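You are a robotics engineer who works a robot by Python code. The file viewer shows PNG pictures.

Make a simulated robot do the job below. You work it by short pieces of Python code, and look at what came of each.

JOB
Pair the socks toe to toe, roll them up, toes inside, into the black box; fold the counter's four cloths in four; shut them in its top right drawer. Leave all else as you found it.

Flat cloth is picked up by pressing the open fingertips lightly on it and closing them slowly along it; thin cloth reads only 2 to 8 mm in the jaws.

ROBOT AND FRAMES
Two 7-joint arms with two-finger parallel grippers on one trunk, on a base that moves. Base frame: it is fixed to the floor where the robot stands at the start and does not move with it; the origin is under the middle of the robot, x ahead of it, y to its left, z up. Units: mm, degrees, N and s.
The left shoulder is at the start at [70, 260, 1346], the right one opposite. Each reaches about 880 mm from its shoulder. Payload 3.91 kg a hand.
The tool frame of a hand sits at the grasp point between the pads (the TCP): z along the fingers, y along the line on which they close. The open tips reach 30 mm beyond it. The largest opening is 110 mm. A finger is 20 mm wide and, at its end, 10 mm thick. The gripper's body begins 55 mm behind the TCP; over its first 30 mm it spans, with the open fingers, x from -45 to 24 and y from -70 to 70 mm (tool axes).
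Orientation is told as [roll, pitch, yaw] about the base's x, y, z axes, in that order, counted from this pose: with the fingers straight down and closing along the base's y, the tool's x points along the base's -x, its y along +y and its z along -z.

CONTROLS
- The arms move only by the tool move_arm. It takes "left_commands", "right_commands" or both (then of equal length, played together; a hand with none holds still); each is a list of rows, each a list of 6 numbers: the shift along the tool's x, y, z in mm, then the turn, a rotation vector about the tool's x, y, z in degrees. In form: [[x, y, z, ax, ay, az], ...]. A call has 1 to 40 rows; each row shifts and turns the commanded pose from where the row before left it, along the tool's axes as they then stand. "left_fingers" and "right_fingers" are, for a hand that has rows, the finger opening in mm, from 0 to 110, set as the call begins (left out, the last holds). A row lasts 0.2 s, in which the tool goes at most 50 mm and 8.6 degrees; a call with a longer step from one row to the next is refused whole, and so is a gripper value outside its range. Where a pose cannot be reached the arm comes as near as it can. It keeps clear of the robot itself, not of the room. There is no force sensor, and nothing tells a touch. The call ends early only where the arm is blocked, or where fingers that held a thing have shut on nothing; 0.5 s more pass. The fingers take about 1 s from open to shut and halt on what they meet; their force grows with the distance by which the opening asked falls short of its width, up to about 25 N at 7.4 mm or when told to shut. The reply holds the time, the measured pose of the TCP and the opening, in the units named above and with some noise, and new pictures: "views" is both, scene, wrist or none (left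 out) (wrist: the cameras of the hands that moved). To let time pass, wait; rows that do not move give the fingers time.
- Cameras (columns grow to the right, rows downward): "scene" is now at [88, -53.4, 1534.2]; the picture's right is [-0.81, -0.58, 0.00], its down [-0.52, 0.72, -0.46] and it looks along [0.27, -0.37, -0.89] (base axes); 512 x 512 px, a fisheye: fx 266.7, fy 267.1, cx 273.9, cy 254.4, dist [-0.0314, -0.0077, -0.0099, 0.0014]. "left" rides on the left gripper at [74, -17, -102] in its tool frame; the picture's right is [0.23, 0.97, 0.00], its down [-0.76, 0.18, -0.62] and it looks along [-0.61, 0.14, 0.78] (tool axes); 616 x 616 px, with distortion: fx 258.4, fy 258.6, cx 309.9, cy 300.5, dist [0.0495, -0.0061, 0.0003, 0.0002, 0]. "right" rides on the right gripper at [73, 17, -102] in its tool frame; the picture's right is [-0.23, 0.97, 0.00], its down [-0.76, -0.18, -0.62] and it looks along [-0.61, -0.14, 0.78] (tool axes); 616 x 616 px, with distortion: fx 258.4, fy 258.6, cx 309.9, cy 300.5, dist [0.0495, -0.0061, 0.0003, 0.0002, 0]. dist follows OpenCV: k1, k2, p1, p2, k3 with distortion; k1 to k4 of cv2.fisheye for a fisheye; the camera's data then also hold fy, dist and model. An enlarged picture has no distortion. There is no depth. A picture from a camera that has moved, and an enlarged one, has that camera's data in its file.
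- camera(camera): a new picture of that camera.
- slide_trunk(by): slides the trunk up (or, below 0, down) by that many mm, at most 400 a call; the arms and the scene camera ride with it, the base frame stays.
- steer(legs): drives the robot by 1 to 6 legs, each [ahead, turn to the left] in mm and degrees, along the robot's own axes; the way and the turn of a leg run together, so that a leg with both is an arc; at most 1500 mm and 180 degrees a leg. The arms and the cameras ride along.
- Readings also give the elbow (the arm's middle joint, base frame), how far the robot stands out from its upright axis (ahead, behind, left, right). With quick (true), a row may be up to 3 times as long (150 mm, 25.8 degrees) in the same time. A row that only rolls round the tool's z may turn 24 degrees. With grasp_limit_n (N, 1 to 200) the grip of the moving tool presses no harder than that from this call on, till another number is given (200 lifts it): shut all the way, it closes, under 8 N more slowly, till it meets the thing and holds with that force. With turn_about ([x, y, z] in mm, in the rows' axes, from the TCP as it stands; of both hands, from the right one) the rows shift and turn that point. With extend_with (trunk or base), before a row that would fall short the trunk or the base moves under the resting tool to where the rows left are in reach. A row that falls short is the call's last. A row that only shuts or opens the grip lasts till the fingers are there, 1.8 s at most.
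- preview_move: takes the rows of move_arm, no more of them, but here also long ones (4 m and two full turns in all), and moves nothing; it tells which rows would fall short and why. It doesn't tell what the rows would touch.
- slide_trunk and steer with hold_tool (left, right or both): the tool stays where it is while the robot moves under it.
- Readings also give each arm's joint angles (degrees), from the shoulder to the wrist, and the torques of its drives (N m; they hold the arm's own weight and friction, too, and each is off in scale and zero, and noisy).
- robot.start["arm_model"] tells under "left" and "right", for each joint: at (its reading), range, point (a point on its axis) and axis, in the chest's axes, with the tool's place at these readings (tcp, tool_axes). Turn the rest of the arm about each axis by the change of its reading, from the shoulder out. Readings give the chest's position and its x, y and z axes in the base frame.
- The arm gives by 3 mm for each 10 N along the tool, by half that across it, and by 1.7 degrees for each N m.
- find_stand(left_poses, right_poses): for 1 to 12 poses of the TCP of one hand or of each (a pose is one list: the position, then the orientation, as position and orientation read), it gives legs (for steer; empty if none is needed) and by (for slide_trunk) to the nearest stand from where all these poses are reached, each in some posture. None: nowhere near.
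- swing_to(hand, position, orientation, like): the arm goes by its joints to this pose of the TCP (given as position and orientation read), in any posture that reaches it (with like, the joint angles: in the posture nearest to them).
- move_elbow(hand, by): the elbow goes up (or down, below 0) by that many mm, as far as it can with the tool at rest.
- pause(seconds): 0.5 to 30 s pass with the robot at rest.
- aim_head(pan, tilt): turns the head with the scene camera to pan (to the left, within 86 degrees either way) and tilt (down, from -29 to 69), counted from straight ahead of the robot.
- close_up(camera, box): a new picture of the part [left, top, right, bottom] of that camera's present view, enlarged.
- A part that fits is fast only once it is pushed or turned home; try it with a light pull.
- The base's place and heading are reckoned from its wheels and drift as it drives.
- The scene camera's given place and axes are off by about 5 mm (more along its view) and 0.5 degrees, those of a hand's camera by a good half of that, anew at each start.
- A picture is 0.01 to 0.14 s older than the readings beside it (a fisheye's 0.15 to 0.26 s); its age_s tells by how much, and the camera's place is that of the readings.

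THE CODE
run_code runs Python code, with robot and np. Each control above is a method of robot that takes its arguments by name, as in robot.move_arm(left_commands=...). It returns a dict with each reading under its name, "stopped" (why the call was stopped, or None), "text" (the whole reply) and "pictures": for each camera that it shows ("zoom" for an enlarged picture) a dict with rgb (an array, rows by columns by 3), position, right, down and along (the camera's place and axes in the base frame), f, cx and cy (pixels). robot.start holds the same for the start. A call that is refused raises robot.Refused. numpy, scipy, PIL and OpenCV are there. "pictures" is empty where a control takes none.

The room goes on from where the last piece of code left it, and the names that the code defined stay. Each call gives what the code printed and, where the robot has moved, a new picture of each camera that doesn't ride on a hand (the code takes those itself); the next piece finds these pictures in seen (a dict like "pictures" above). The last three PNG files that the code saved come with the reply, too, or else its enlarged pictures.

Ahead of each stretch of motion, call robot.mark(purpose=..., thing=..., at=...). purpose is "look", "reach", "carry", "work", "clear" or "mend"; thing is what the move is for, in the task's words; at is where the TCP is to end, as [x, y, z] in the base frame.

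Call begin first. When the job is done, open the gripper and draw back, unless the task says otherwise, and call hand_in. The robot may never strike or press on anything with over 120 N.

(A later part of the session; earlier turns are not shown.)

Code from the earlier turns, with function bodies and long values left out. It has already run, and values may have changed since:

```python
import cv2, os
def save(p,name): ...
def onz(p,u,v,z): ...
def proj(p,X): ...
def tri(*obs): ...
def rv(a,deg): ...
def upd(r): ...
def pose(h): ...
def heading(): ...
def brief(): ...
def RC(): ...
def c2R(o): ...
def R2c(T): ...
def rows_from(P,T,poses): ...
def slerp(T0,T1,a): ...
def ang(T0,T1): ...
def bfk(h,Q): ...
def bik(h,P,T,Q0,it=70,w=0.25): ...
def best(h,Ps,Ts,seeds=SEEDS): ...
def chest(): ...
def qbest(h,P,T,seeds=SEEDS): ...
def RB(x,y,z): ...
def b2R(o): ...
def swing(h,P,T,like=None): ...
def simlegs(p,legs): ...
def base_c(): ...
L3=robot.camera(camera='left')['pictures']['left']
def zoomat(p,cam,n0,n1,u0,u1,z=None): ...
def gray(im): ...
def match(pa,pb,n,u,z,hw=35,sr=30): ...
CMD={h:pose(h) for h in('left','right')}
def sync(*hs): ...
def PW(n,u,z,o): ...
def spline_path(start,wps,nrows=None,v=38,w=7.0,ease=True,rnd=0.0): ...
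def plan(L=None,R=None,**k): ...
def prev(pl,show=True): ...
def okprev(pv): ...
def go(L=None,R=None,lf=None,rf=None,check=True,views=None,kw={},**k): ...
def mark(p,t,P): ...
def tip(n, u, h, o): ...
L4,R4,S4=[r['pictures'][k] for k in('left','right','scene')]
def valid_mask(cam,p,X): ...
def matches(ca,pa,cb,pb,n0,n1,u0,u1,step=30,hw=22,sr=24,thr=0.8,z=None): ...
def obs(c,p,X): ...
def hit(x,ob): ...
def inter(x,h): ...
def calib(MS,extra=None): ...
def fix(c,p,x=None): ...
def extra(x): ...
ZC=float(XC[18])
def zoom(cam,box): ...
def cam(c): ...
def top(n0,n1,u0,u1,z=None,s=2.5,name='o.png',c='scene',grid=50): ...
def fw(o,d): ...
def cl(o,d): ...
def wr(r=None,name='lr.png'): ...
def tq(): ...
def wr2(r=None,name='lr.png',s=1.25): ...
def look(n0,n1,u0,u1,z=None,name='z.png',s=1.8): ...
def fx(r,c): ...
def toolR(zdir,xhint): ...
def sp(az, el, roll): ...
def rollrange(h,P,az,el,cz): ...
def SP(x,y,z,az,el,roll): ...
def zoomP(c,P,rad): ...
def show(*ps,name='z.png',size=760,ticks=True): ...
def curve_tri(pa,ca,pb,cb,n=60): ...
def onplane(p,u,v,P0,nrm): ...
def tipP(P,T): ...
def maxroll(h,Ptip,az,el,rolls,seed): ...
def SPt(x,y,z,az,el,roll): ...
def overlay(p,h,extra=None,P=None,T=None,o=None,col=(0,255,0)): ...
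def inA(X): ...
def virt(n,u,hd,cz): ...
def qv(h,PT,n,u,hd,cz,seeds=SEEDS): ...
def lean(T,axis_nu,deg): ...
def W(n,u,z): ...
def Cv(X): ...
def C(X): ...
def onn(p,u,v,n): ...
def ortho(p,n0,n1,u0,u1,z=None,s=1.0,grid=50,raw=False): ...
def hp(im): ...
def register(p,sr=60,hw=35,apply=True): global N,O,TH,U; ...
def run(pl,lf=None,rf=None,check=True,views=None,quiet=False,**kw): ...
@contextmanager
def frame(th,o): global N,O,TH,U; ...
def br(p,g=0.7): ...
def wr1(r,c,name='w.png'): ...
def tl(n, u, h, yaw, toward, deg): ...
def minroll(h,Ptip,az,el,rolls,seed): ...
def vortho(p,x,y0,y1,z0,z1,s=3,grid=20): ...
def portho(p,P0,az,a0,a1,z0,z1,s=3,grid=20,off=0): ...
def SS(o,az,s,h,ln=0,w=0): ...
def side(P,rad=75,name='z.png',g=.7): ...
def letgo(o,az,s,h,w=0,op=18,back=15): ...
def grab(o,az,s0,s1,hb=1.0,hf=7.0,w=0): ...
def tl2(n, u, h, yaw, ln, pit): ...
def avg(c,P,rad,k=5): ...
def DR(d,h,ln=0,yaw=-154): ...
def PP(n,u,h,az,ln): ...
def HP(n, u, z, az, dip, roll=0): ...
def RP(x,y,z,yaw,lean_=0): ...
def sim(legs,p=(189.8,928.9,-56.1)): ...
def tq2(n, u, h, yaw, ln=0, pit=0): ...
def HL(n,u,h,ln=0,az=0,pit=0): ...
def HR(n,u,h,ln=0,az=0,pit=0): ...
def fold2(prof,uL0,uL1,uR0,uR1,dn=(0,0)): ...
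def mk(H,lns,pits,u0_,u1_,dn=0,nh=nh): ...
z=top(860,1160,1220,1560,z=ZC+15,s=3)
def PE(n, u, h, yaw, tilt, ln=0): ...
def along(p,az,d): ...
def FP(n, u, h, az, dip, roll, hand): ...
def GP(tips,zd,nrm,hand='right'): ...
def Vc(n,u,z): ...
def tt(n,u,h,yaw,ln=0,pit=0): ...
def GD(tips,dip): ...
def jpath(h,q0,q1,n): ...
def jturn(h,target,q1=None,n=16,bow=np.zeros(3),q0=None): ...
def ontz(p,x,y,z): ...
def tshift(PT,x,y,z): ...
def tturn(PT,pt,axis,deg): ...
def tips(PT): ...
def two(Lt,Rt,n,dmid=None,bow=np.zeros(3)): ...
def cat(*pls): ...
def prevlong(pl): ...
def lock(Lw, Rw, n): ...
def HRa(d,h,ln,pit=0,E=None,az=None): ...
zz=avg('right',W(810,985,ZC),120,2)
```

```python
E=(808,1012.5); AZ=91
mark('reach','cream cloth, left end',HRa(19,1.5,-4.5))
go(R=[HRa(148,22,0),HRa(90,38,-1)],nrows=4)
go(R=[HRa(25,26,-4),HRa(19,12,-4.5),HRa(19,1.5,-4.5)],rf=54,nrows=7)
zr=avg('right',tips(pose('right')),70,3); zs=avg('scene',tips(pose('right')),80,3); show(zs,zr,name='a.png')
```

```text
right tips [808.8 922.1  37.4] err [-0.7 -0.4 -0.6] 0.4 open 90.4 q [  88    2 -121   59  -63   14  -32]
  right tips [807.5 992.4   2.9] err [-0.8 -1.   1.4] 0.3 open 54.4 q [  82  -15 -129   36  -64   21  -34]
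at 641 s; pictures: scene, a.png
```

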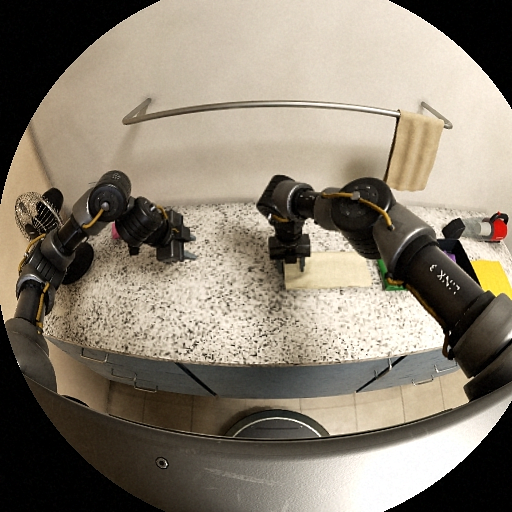

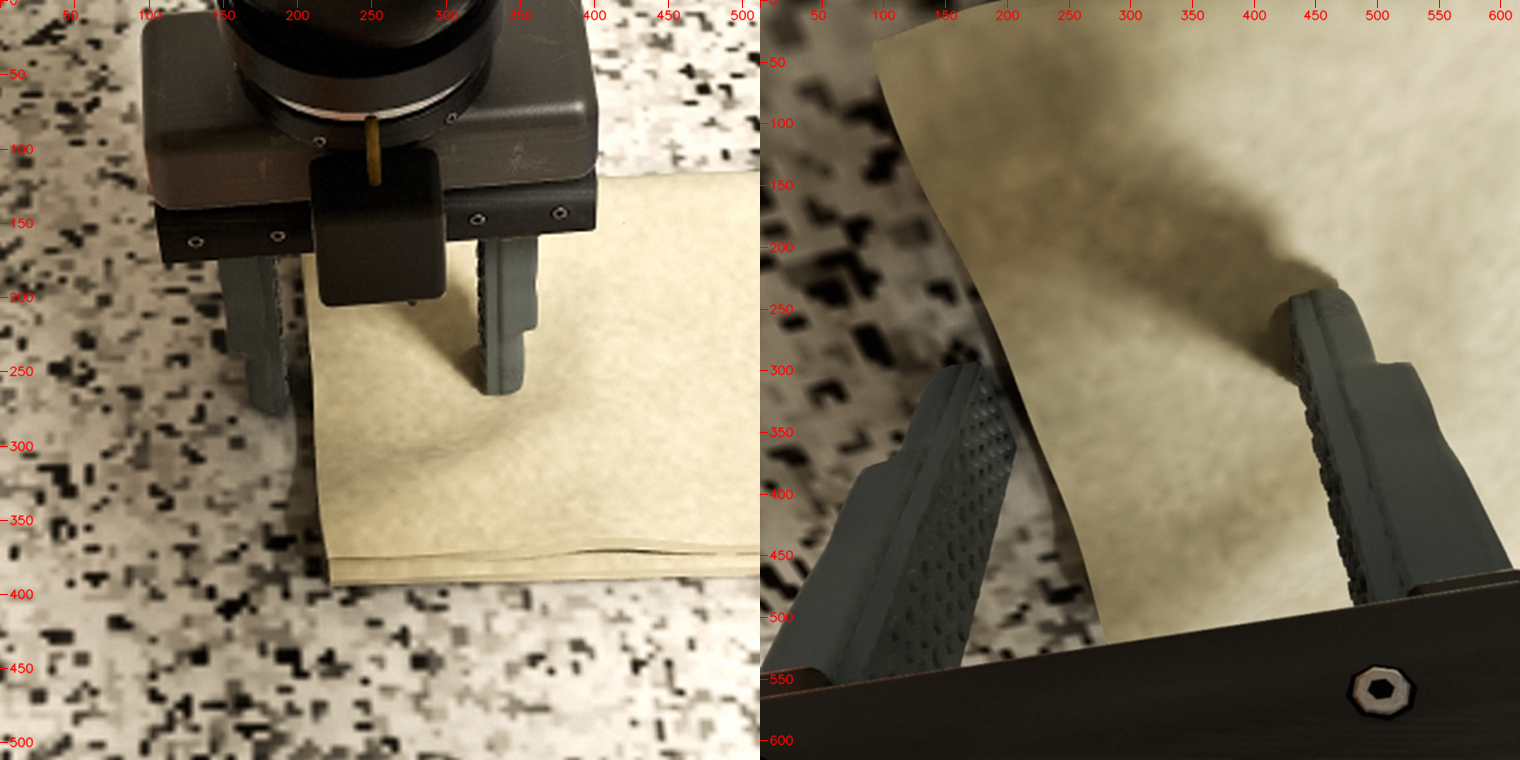

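```python
go(R=HRa(37,1.5,-4.5),rf=0,nrows=5,kw=dict(grasp_limit_n=20))
zr=avg('right',tips(pose('right')),70,3); zs=avg('scene',tips(pose('right')),80,3); show(zs,zr,name='a.png')
```

```text
right tips [808.2 976.6   4.6] err [-0.7  1.3  3.1] 0.6 open 11.6 q [  83  -11 -127   41  -64   18  -33]
at 642 s; pictures: scene, a.png
```

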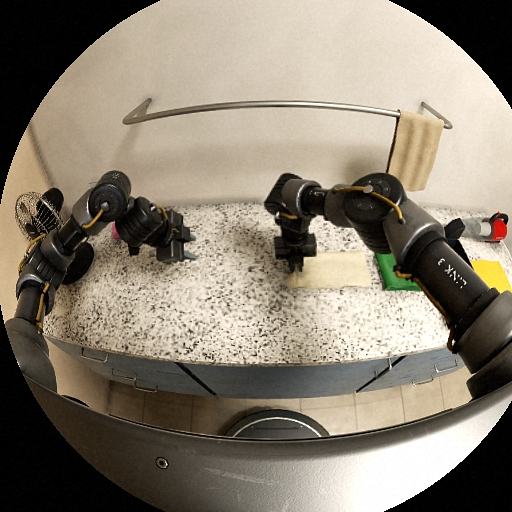

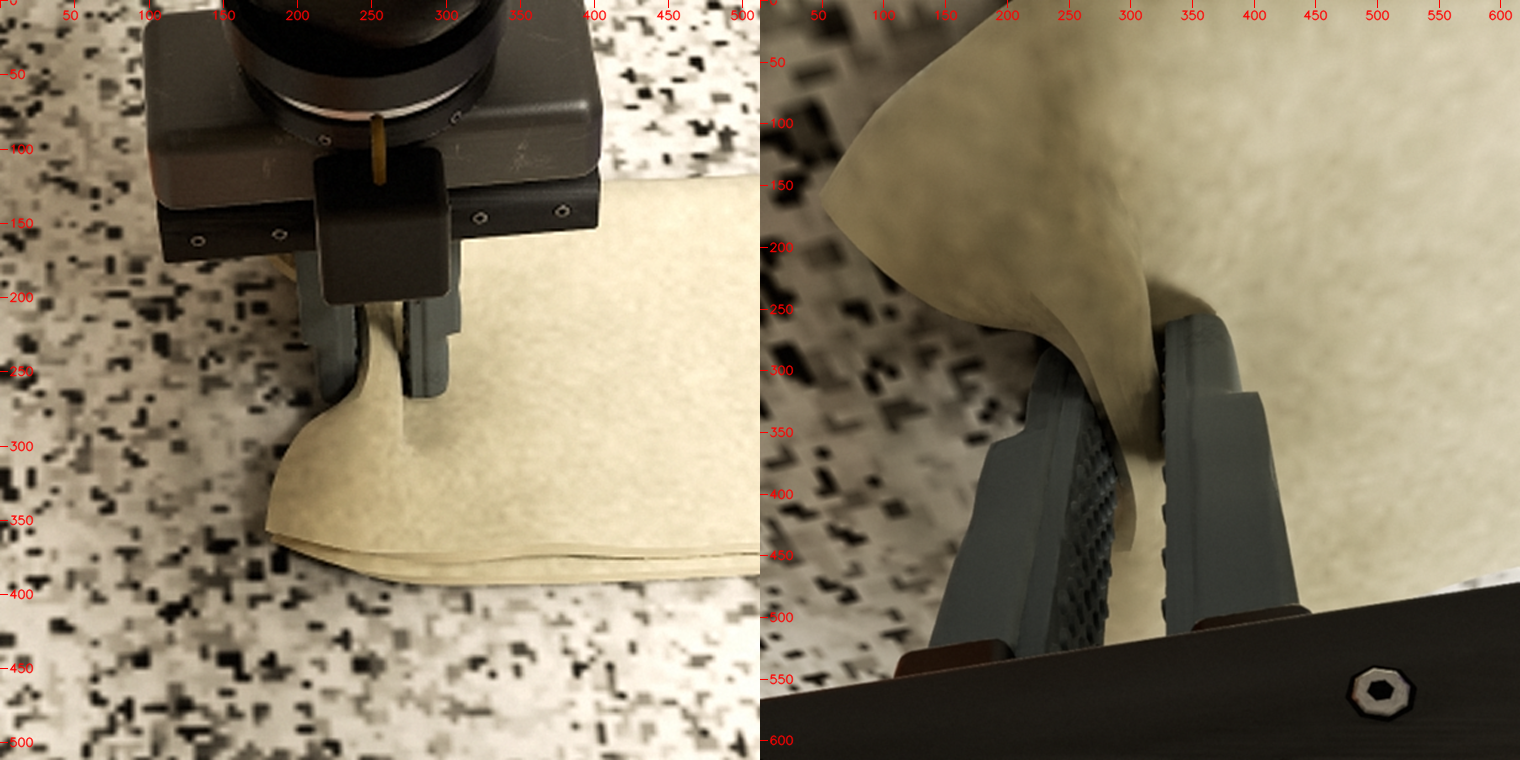

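```python
mark('work','cream cloth, second fold',HRa(213,25,42))
go(R=[HRa(55,30,0),HRa(90,62,8),HRa(133,84,16)],v=22)
zs=avg('scene',W(808,890,ZC+30),150,3); zr=cam('right'); show(zs,zr,name='a.png')
```

```text
right tips [809.5 878.8  83.3] err [-0.8 -0.6 -0.7] 0.4 open 7.6 q [  91   21 -114   72  -55   18  -36]
at 645 s; pictures: scene, a.png
```

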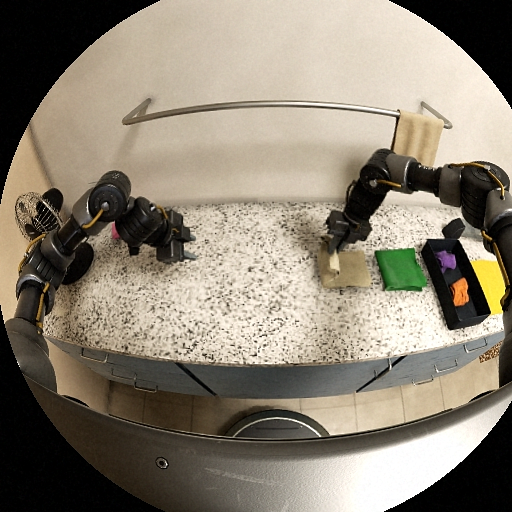

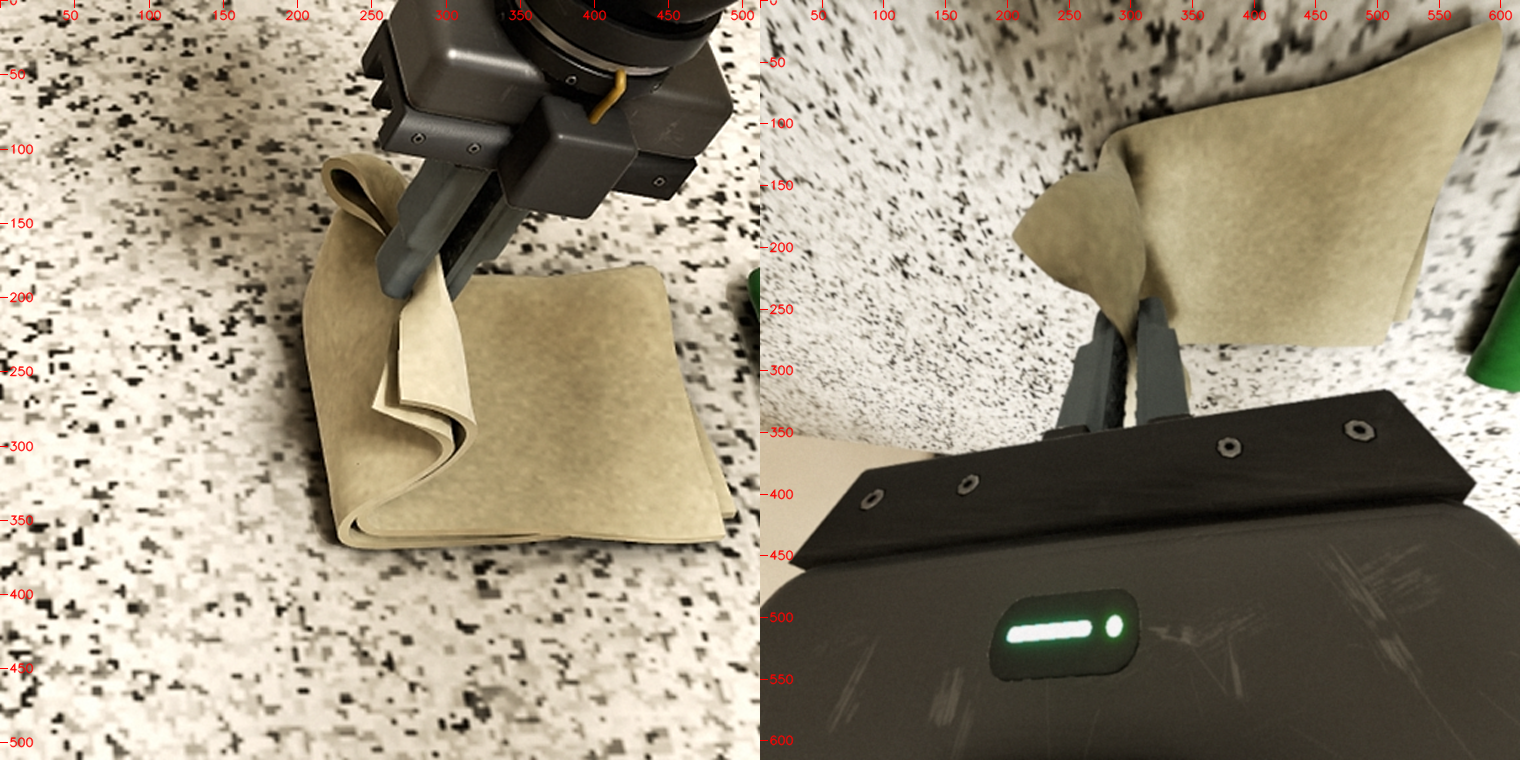

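```python
go(R=[HRa(170,68,28),HRa(200,42,38),HRa(214,28,43)],v=20)
zs=avg('scene',W(808,820,ZC+20),130,3); zr=cam('right'); show(zs,zr,name='a.png')
```

```text
right tips [811.4 797.2  27.3] err [-0.3 -1.2 -0.6] 0.4 open 7.2 q [  77   33 -111   55  -38   44  -56]
at 646 s; pictures: scene, a.png
```

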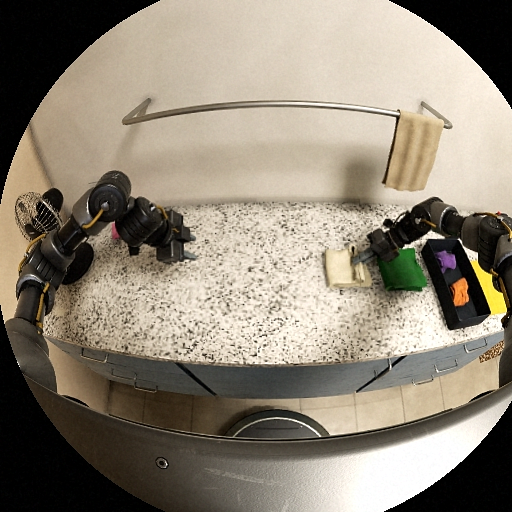

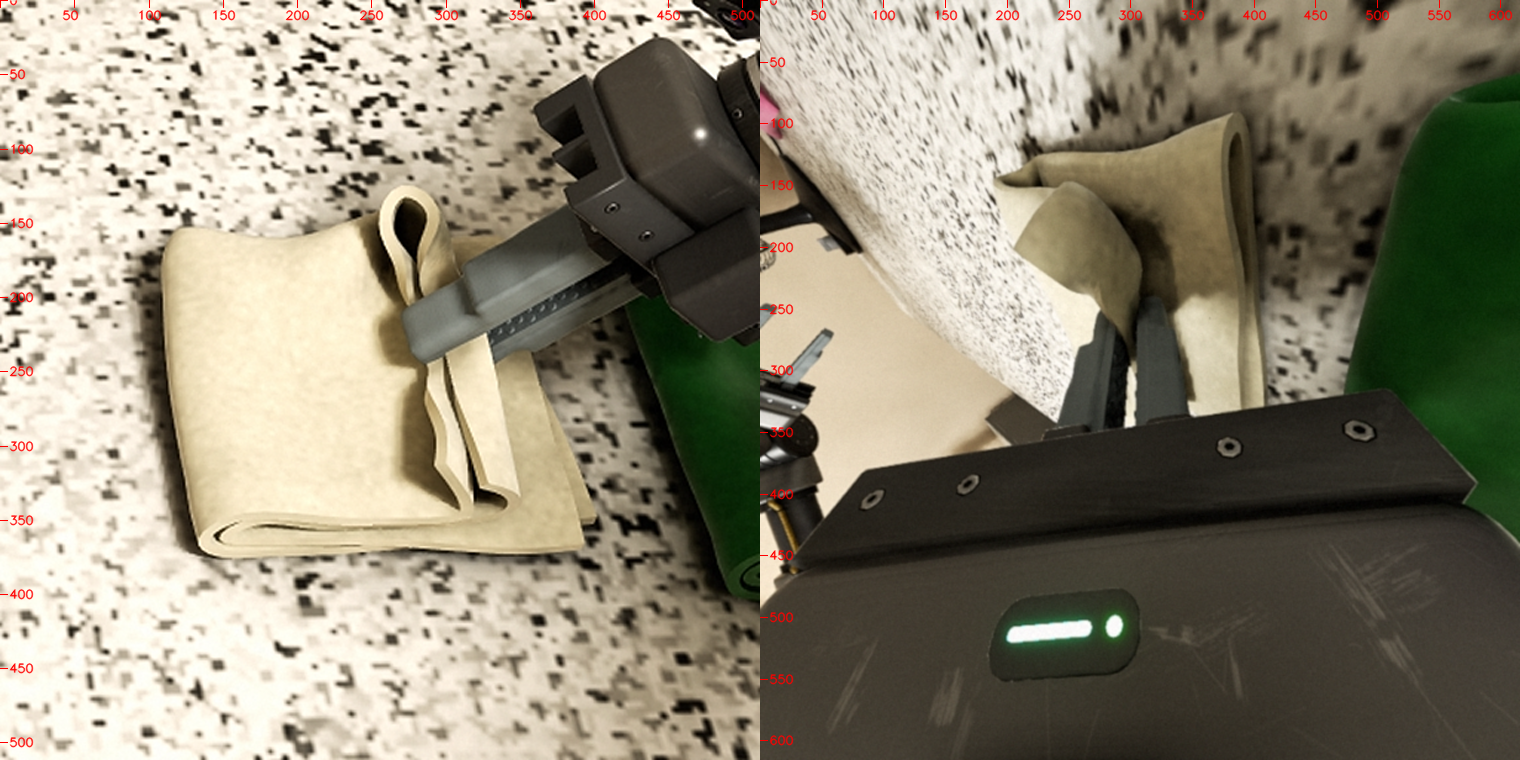

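```python
go(R=HRa(220,25,44),nrows=2)
mark('clear','cream cloth',HRa(270,90,35))
go(R=HRa(221,30,44),rf=28,nrows=2)
go(R=[tshift(CMD['right'],0,0,-45),HRa(275,105,32)],v=22)
zs=avg('scene',W(808,820,ZC+20),130,3); zr=cam('right'); show(zs,zr,name='a.png')
```

```text
right tips [811.8 791.1  24.2] err [ 0.1 -1.2 -0.6] 0.5 open 7.2 q [  76   33 -112   53  -37   46  -57]
  right tips [811.4 790.4  28.9] err [-0.4 -1.  -0.9] 0.5 open 28.4 q [  77   33 -111   54  -38   46  -56]
  right tips [812.5 735.9 104.1] err [-0.3 -1.7 -1. ] 0.1 open 28.4 q [  91   38 -116   64  -49   39  -55]
at 650 s; pictures: scene, a.png
```

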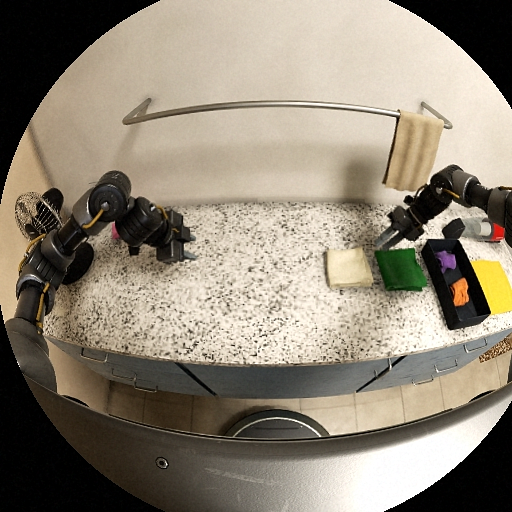

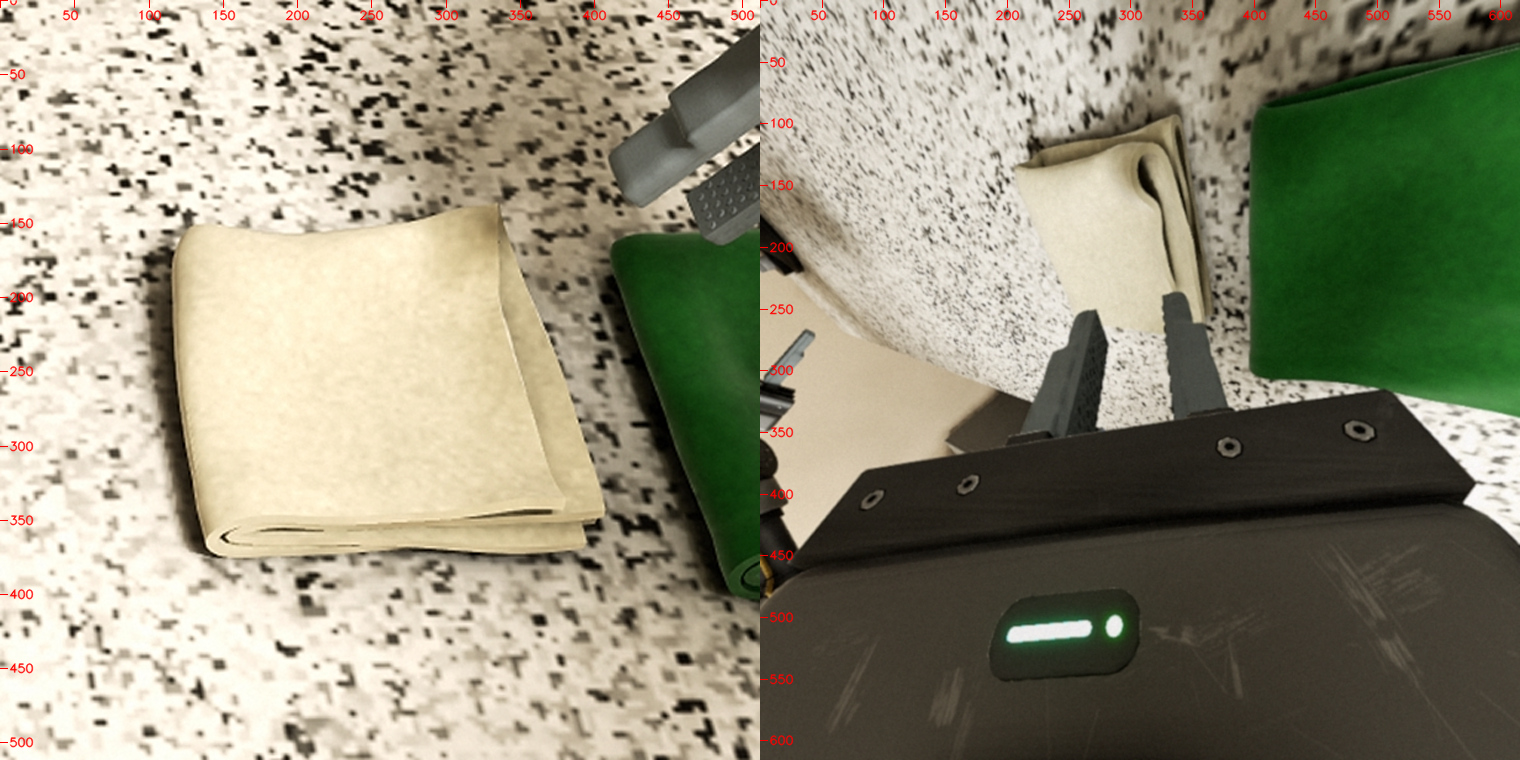

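```python
Pk=W(1020,1595,ZC+10); cand=[]
for k,v in list(globals().items()):
    if isinstance(v,dict) and 'rgb' in v and 'position' in v:
        try:
            if (Pk-v['position'])@np.array(v['along'])<=0: continue
            q=proj(v,Pk); S=v['rgb'].shape[0]
            if 0<q[0]<S and 0<q[1]<S:
                res=v['f']/np.linalg.norm(Pk-v['position']); px=v['rgb'][int(q[1]),int(q[0])]; cand.append((round(res,2),k,px.tolist(),C(v['position']).round().tolist()))
        except Exception as e: pass
for c_ in sorted(cand,reverse=True): print(c_)
```

```text
(np.float64(0.95), 'z', [196, 86, 110], [337.0, 1048.0, 1499.0])
(np.float64(0.4), 'z1', [205, 95, 118], [91.0, 106.0, 1572.0])
(np.float64(0.37), 'L3', [87, 28, 36], [417.0, 1338.0, 1071.0])
(np.float64(0.36), 'R4', [223, 135, 161], [807.0, 929.0, 999.0])
(np.float64(0.35), 'z2', [192, 86, 106], [91.0, 106.0, 1572.0])
(np.float64(0.31), 'Rr', [224, 125, 152], [668.0, 886.0, 1139.0])
(np.float64(0.3), 'r', [23, 19, 15], [680.0, 794.0, 916.0])
(np.float64(0.23), 's', [145, 53, 71], [337.0, 1049.0, 1621.0])
(np.float64(0.22), 'p_', [81, 72, 62], [310.0, 960.0, 1563.0])
(np.float64(0.22), 'S4', [81, 72, 62], [310.0, 960.0, 1563.0])
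(np.float64(0.22), 'S3', [161, 64, 83], [311.0, 960.0, 1623.0])
(np.float64(0.16), 'L0', [41, 42, 40], [251.0, 188.0, 987.0])
(np.float64(0.14), 'Sst', [207, 105, 123], [94.0, 31.0, 1534.0])
(np.float64(0.14), 'S2', [183, 94, 107], [28.0, 140.0, 1652.0])
(np.float64(0.14), 'S1', [181, 95, 105], [27.0, 140.0, 1652.0])
(np.float64(0.14), 'S0', [207, 102, 126], [91.0, 106.0, 1572.0])
at 650 s; pictures: none, as the robot has not moved
```

```python
pinkz=z
def crop(p,P,rad,S=616):
    q=proj(p,P); hw=rad*p['f']/np.linalg.norm(P-p['position']); x0,y0=q[0]-hw,q[1]-hw; s=S/(2*hw)
    M=np.array([[s,0,-x0*s],[0,s,-y0*s]]); return cv2.warpAffine(p['rgb'],M,(S,S),flags=cv2.INTER_CUBIC)
show(z,name='a.png',size=1000)
save(np.hstack([crop(R4,Pk,140),crop(L3,Pk,140)]),'b.png')
save(ortho(z,880,1160,1440,1760,ZC+3,3,50),'o.png')
```

```text
at 650 s; pictures: a.png, b.png, o.png
```

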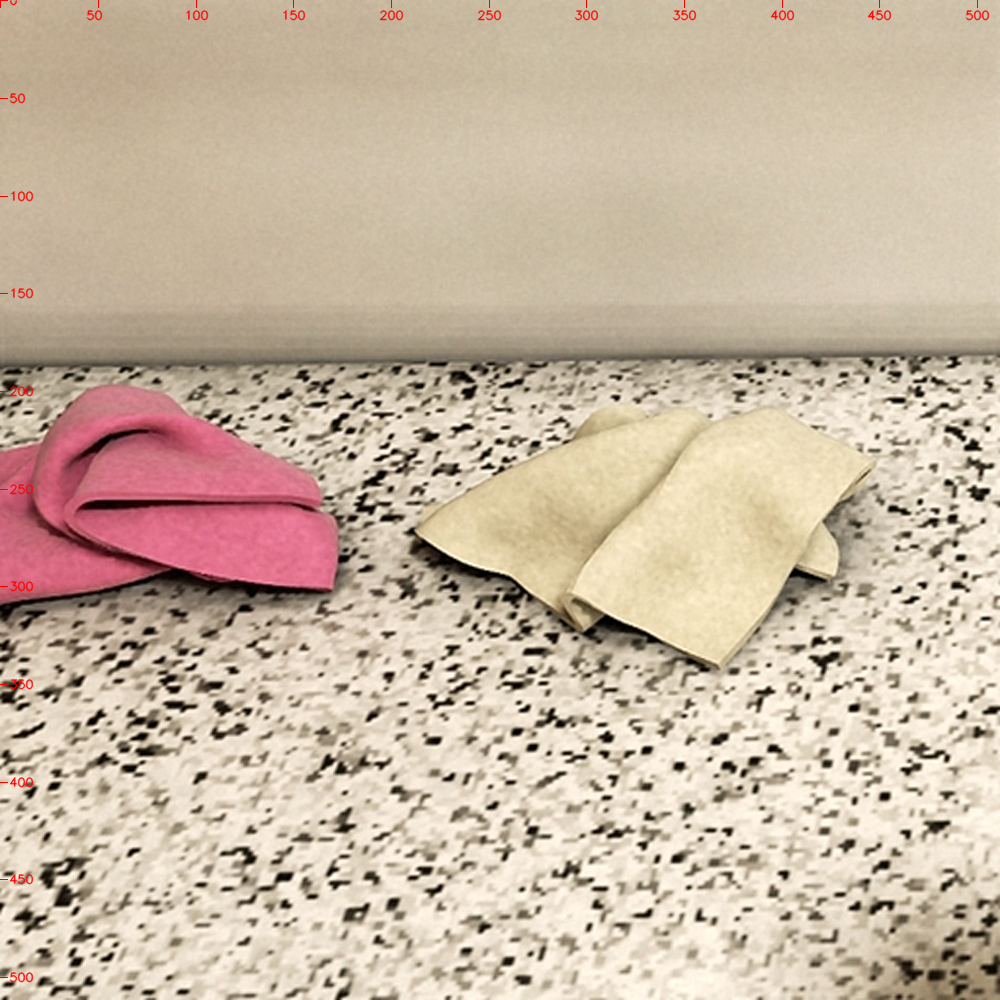

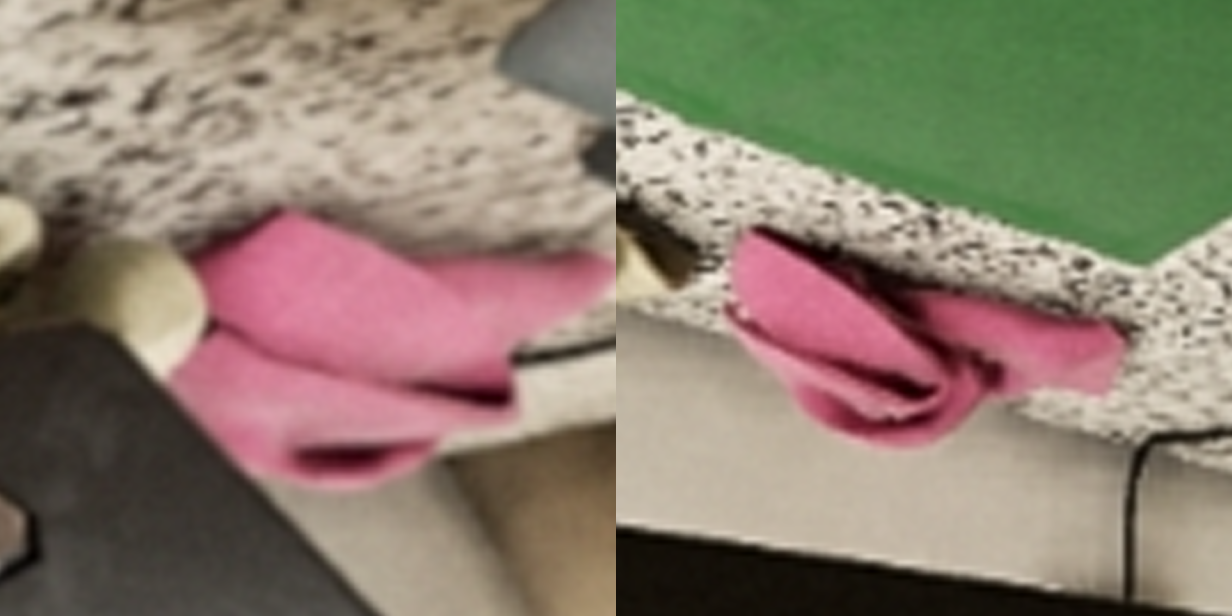

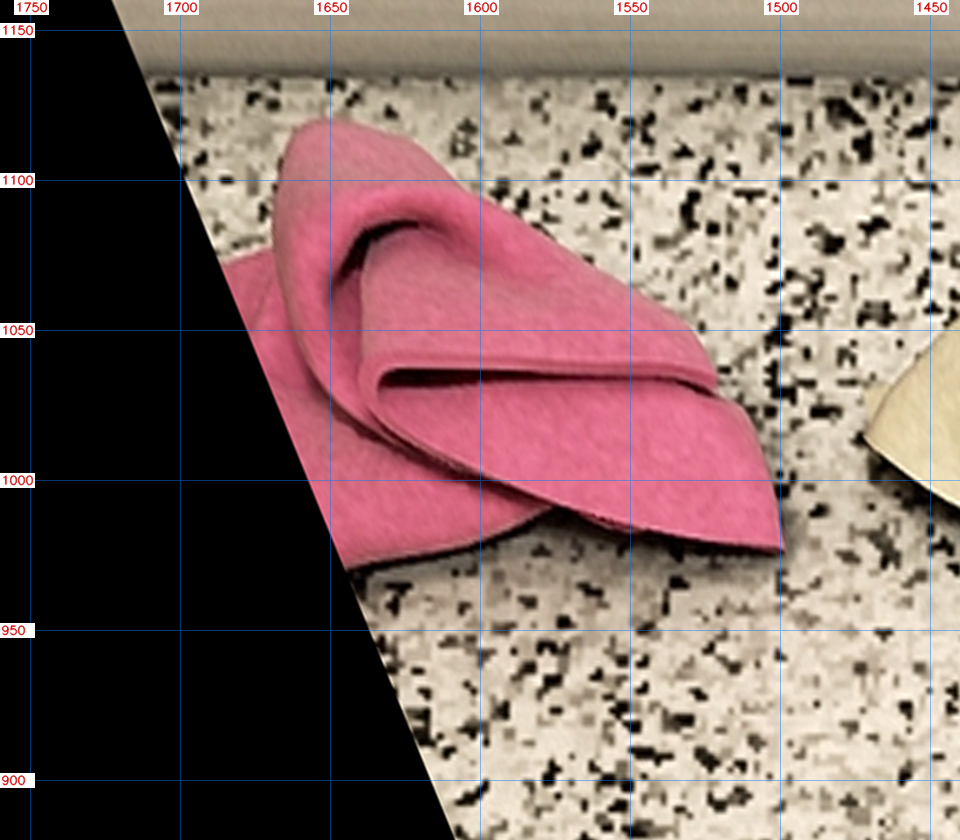

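```python
for yaw,tilt in [(12,25),(12,30),(12,35),(12,40)]:
    g=PE(995,1512,1,yaw,tilt,0); pr=tshift(g,0,0,-75)
    pl=plan(L=[pr]); p=pl['left']+[g]; print(yaw,tilt); prev({'left':p})
```

```text
12 25
17 rows: left hand would fall short: row 17 (row 17: the arm is stretched; short by 29.0 mm and 0.0 degrees; the last pose is in reach with the trunk moved by -100.0 mm; with extend_with the robot looks for a place from which the rows are in reach)
12 30
17 rows: left hand would fall short: row 17 (row 17: the arm is stretched; short by 14.0 mm and 0.0 degrees; the last pose is in reach with the trunk moved by -50.0 mm; with extend_with the robot looks for a place from which the rows are in reach)
12 35
17 rows: every row is in reach
12 40
17 rows: every row is in reach
at 650 s; pictures: scene
```

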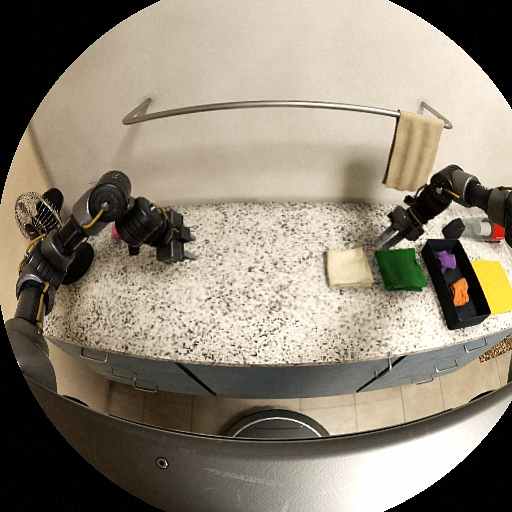

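```python
g=PE(990,1505,1,12,36,0); pr=tshift(g,0,0,-75)
mark('reach','pink cloth, corner',g)
go(L=pr,lf=46)
l=cam('left'); zl=avg('left',W(990,1530,ZC),110,3); show(l,zl,name='a.png')
zs=avg('scene',W(1000,1570,ZC),160,4); show(zs,name='b.png')
```

```text
left tips [ 946.8 1495.2   66.3] err [-0.  -0.5 -1.3] 0.2 open 45.6 q [ 60  40 -58  57 -47 -33  92]
at 653 s; pictures: scene, a.png, b.png
```

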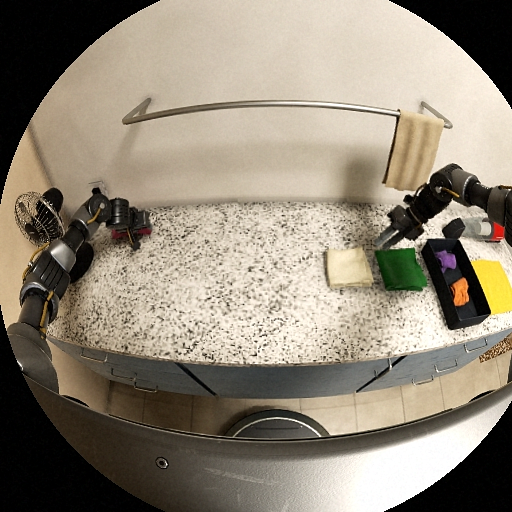

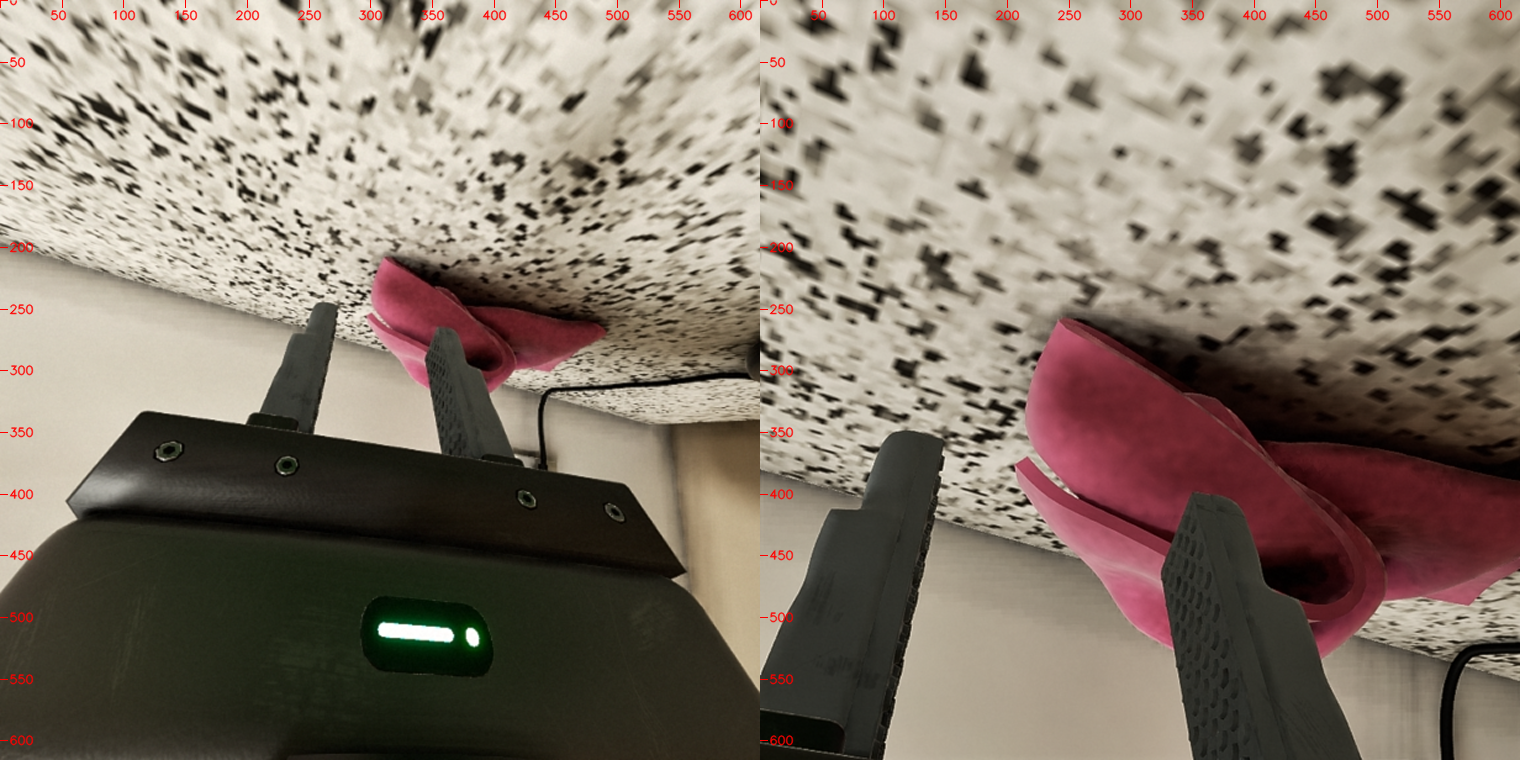

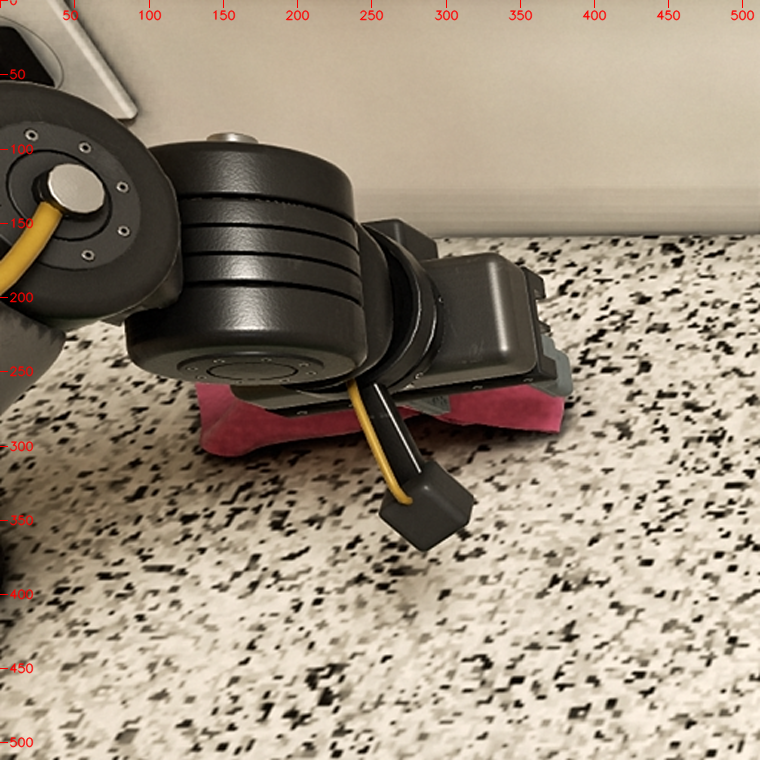

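```python
for nm,o in [('corner',[(zl,244,259),(zs,376,290)]),('corner z',[(zl,244,259),(pinkz,170,302)]),('upper',[(zl,207,380),(pinkz,164,257)]),('bump',[(zl,352,319),(pinkz,110,297)]),('loop',[(zl,485,470),(pinkz,36,262)]),('redge',[(zl,216,345),(pinkz,172,268)])]:
    X,e=tri(*o); print(nm,C(X)-[0,0,ZC],e)
print(C(onz(zl,244,259,ZC+2)))
zl2=avg('left',W(985,1520,ZC+10),55,4); zs2=avg('scene',W(975,1510,ZC+5),70,5); show(zl2,zs2,name='a.png')
```

```text
corner [ 979.8 1500.3    0.3] [0.0, 0.0]
corner z [ 978.4 1499.7    1.1] [0.3, 0.3]
upper [1003.4 1501.1   32. ] [0.7, 0.7]
bump [ 963.9 1534.9   20.6] [3.8, 3.8]
loop [ 984.7 1600.3   44. ] [1.5, 1.5]
redge [1007.9 1502.9   15.2] [1.7, 1.7]
[ 977.6 1499.6  842.7]
at 653 s; pictures: a.png
```

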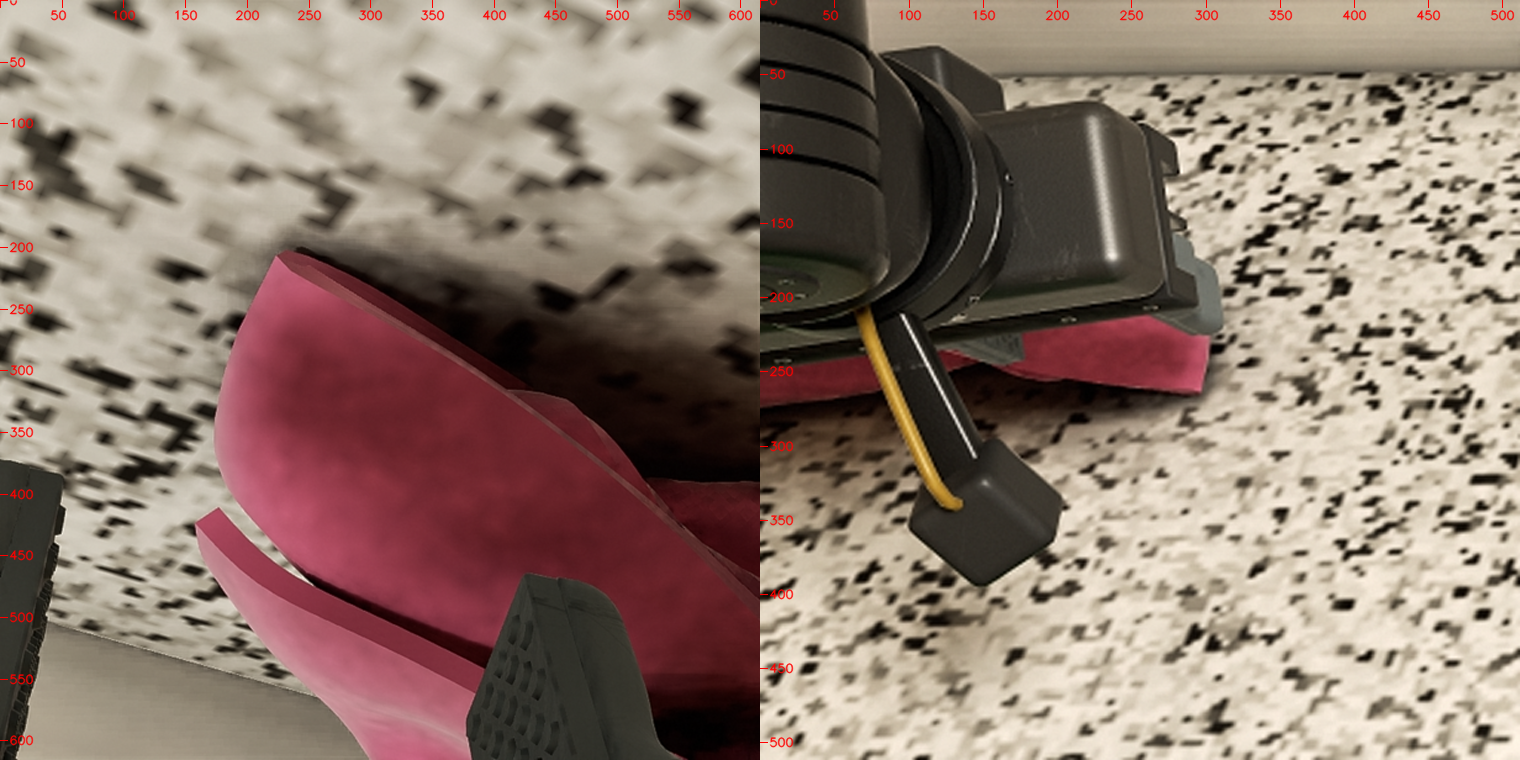

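```python
Uc=(1003.4,1501.1)
def HLc(p,h,ln,az,pit=0):
    P,T=HL(p[0],p[1],h,ln,az,pit); return (P-np.array([0,0,10*abs(T[2,0])]),T)
for az,ln in [(50,55),(45,55),(40,55),(45,60)]:
    g=HLc(along(Uc,az,32),39,ln,az); pr=tshift(g,0,0,-70)
    pl=plan(L=[pr]); p=pl['left']+[g]; print(az,ln,C(tips(pr))-[0,0,ZC]); prev({'left':p})
```

```text
50 55 [ 987.1 1481.7   79.2]
13 rows: left hand would fall short: row 13 (row 13: the arm is stretched; short by 29.0 mm and 0.0 degrees; the last pose is in reach with the trunk moved by -50.0 mm; with extend_with the robot looks for a place from which the rows are in reach)
45 55 [ 985.5 1483.2   79.2]
13 rows: left hand would fall short: row 13 (row 13: the arm is stretched; short by 18.0 mm and 0.0 degrees; the last pose is in reach with the trunk moved by -50.0 mm; with extend_with the robot looks for a place from which the rows are in reach)
40 55 [ 984.  1484.8   79.2]
14 rows: left hand would fall short: row 14 (row 14: the arm is stretched; short by 9.0 mm and 0.0 degrees; the last pose is in reach with the trunk moved by -50.0 mm; with extend_with the robot looks for a place from which the rows are in reach)
45 60 [ 983.2 1480.9   74. ]
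14 rows: left hand would fall short: row 14 (row 14: the arm is stretched; short by 16.0 mm and 0.0 degrees; the last pose is in reach with the trunk moved by -50.0 mm; with extend_with the robot looks for a place from which the rows are in reach)
at 653 s; pictures: scene
```

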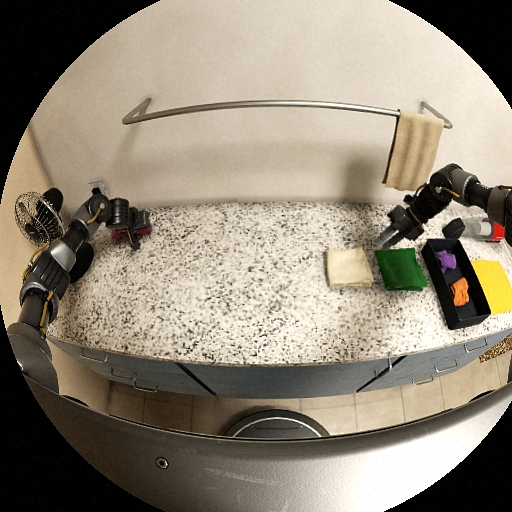

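```python
az=45; g=HLc(along(Uc,az,32),39,56,az); pr=tshift(g,0,0,-68)
mark('reach','pink cloth, corner',g)
upd(robot.slide_trunk(by=-65,hold_tool='both')); sync()
pl=plan(L=[pr]); prev({'left':pl['left']+[g,tshift(g,0,0,10)]})
run(pl,lf=30)
l2=cam('left'); zl3=avg('left',W(1010,1510,ZC+35),70,3); zs3=avg('scene',W(1010,1520,ZC+35),90,4); show(zl3,zs3,name='a.png'); brief()
```

```text
14 rows: every row is in reach
  left tips [ 987.  1483.5   76.4] err [ 0.9 -0.5 -0.6] 0.4 open 29.6 q [ 77  28 -90  53 -48 -56  52]
t 657.7 stop None base [ 194.2 1039.7] -0.1 chest z 1234.3 out [800.0, 280.0, 480.0, 560.0]
left nuz [ 969.5 1465.7  933.9] rpy [ 56.1   0.3 -44.7] open 29.6 q [ 77.   27.8 -89.6  52.7 -48.  -56.4  52.2] elb [ 607.5 1447.5 1156. ]
right nuz [813.2 720.4 970.9] rpy [ -31.6   -0.1 -179. ] open 28.4 q [  98.5   39.7 -117.1   68.5  -53.1   40.9  -52.9] elb [ 568.2  558.  1266. ]
at 658 s; pictures: scene, a.png
```

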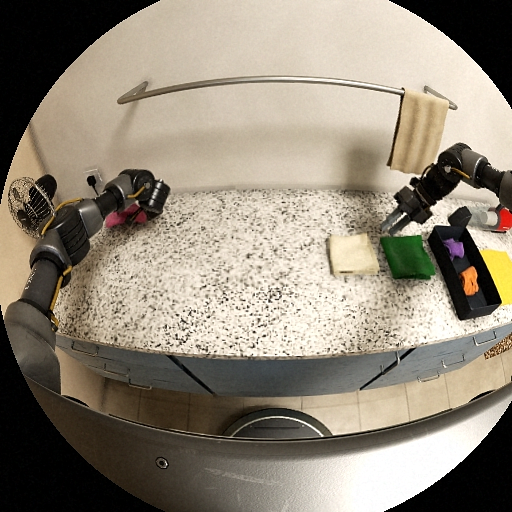

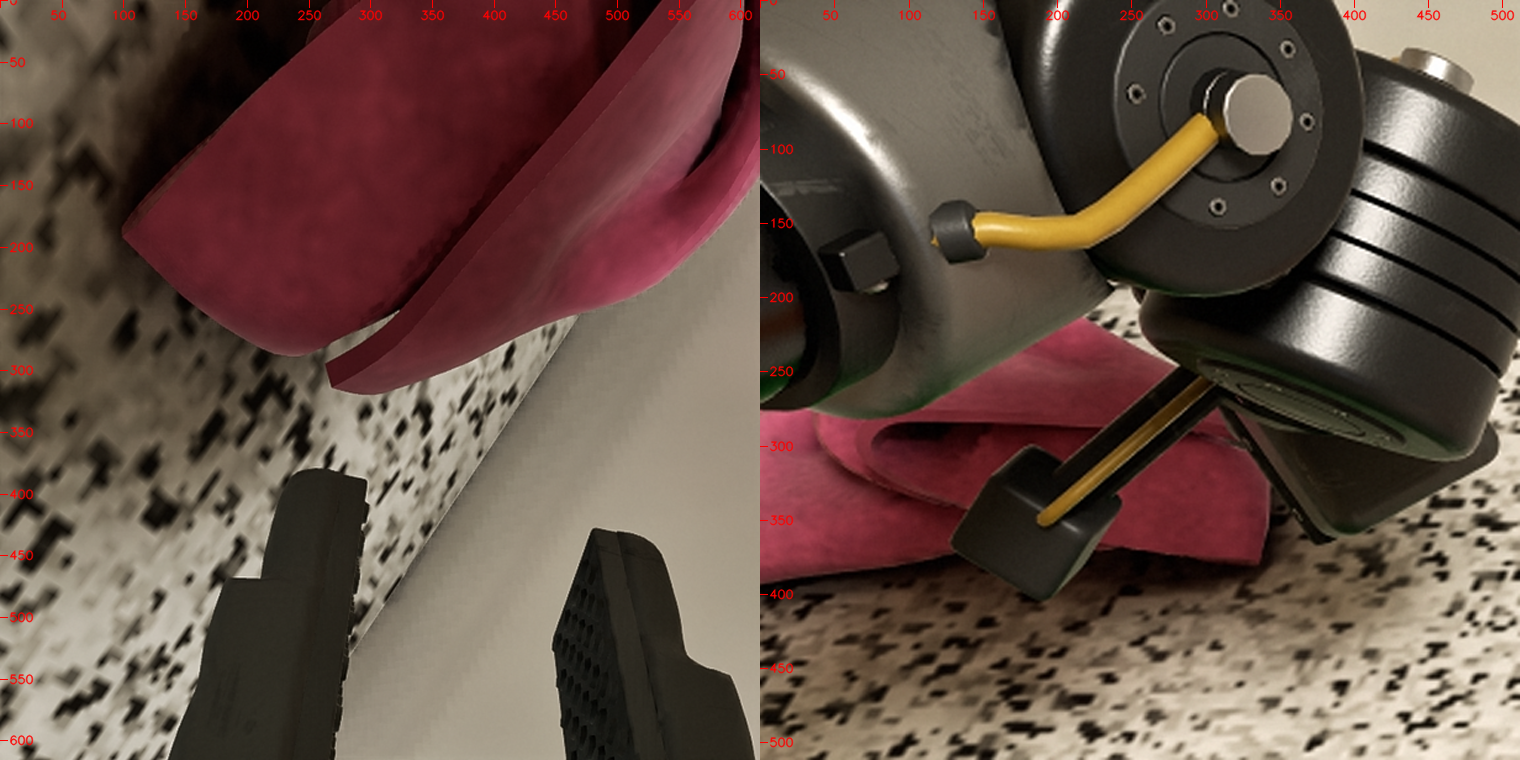

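```python
P,T=pose('left')
for nm,o in [('under',[(zl3,262,295),(zl2,219,408)]),('top',[(zl3,267,314),(zl2,195,422)]),('top+z',[(zl3,267,314),(zl2,195,422),(pinkz,164,255)]),('low corner',[(zl3,98,190),(zl2,232,203)])]:
    X,e=tri(*o); print(nm,C(X)-[0,0,ZC],e,(T.T@(X-P)).round(1))
# edge of the top flap: match along epipolar lines
def match(pa,xa,ya,pb,poly):
    best_=None
    for (x0,y0),(x1,y1) in zip(poly,poly[1:]):
        for t in np.linspace(0,1,40):
            X,e=tri((pa,xa,ya),(pb,x0+t*(x1-x0),y0+t*(y1-y0)))
            if best_ is None or e[0]<best_[1]: best_=(X,e[0])
    return best_
edge_z=[(164,259),(150,258),(130,256),(100,255),(70,256),(45,258)]
for x,y in [(300,274),(330,248),(380,190),(440,120),(520,30)]:
    X,e=match(zl3,x,y,pinkz,edge_z); print('front edge underside',C(X)-[0,0,ZC],e)
redge_z=[(170,302),(172,285),(172,270),(170,265),(165,262),(155,259)]
for x,y in [(150,240),(200,277),(240,288),(280,272),(320,253)]:
    X,e=match(zl3,x,y,pinkz,redge_z); print('lower flap right edge',C(X)-[0,0,ZC],e)
uedge=[(164,255),(163,248),(155,240),(140,232),(120,221),(100,211)]
for x,y in [(300,320),(350,305),(400,280),(450,257)]:
    X,e=match(zl3,x,y,pinkz,uedge); print('upper flap right edge',C(X)-[0,0,ZC],e)
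```

```text
under [1014.2 1512.2   19.9] [3.5, 3.5] [  0.5 -24.8  94.4]
top [1013.7 1508.2   24.4] [3.0, 3.0] [ -1.9 -22.9  89.2]
top+z [1015.8 1508.5   22.9] [2.7, 3.3, 0.8] [ -3.1 -23.2  91.5]
low corner [ 983.5 1502.2   -3.3] [0.1, 0.1] [ 15.2 -60.2  83.5]
front edge underside [ 995.7 1509.9   38. ] 0.0
front edge underside [ 992.9 1516.2   42.1] 0.0
front edge underside [ 991.5 1530.5   44.9] 0.1
front edge underside [ 987.6 1546.2   49.4] 0.1
front edge underside [ 976.4 1559.9   59.3] 0.1
lower flap right edge [ 995.3 1501.9    3.9] 0.0
lower flap right edge [1008.9 1504.     8.9] 0.0
lower flap right edge [1010.8 1506.6   17.7] 0.0
lower flap right edge [1008.2 1512.7   25.1] 0.5
lower flap right edge [1012.4 1518.9   24.7] 5.1
upper flap right edge [1020.1 1509.3   29.1] 0.0
upper flap right edge [1027.4 1520.3   33.5] 0.1
upper flap right edge [1033.6 1533.8   37.5] 0.0
upper flap right edge [1039.4 1547.2   42.4] 0.1
at 658 s; pictures: none, as the robot has not moved
```

```python
zl3=avg('left',W(1010,1510,ZC+30),45,5); zs3=avg('scene',W(1000,1510,ZC+20),50,8); show(zl3,zs3,name='a.png')
```

```text
at 658 s; pictures: a.png
```

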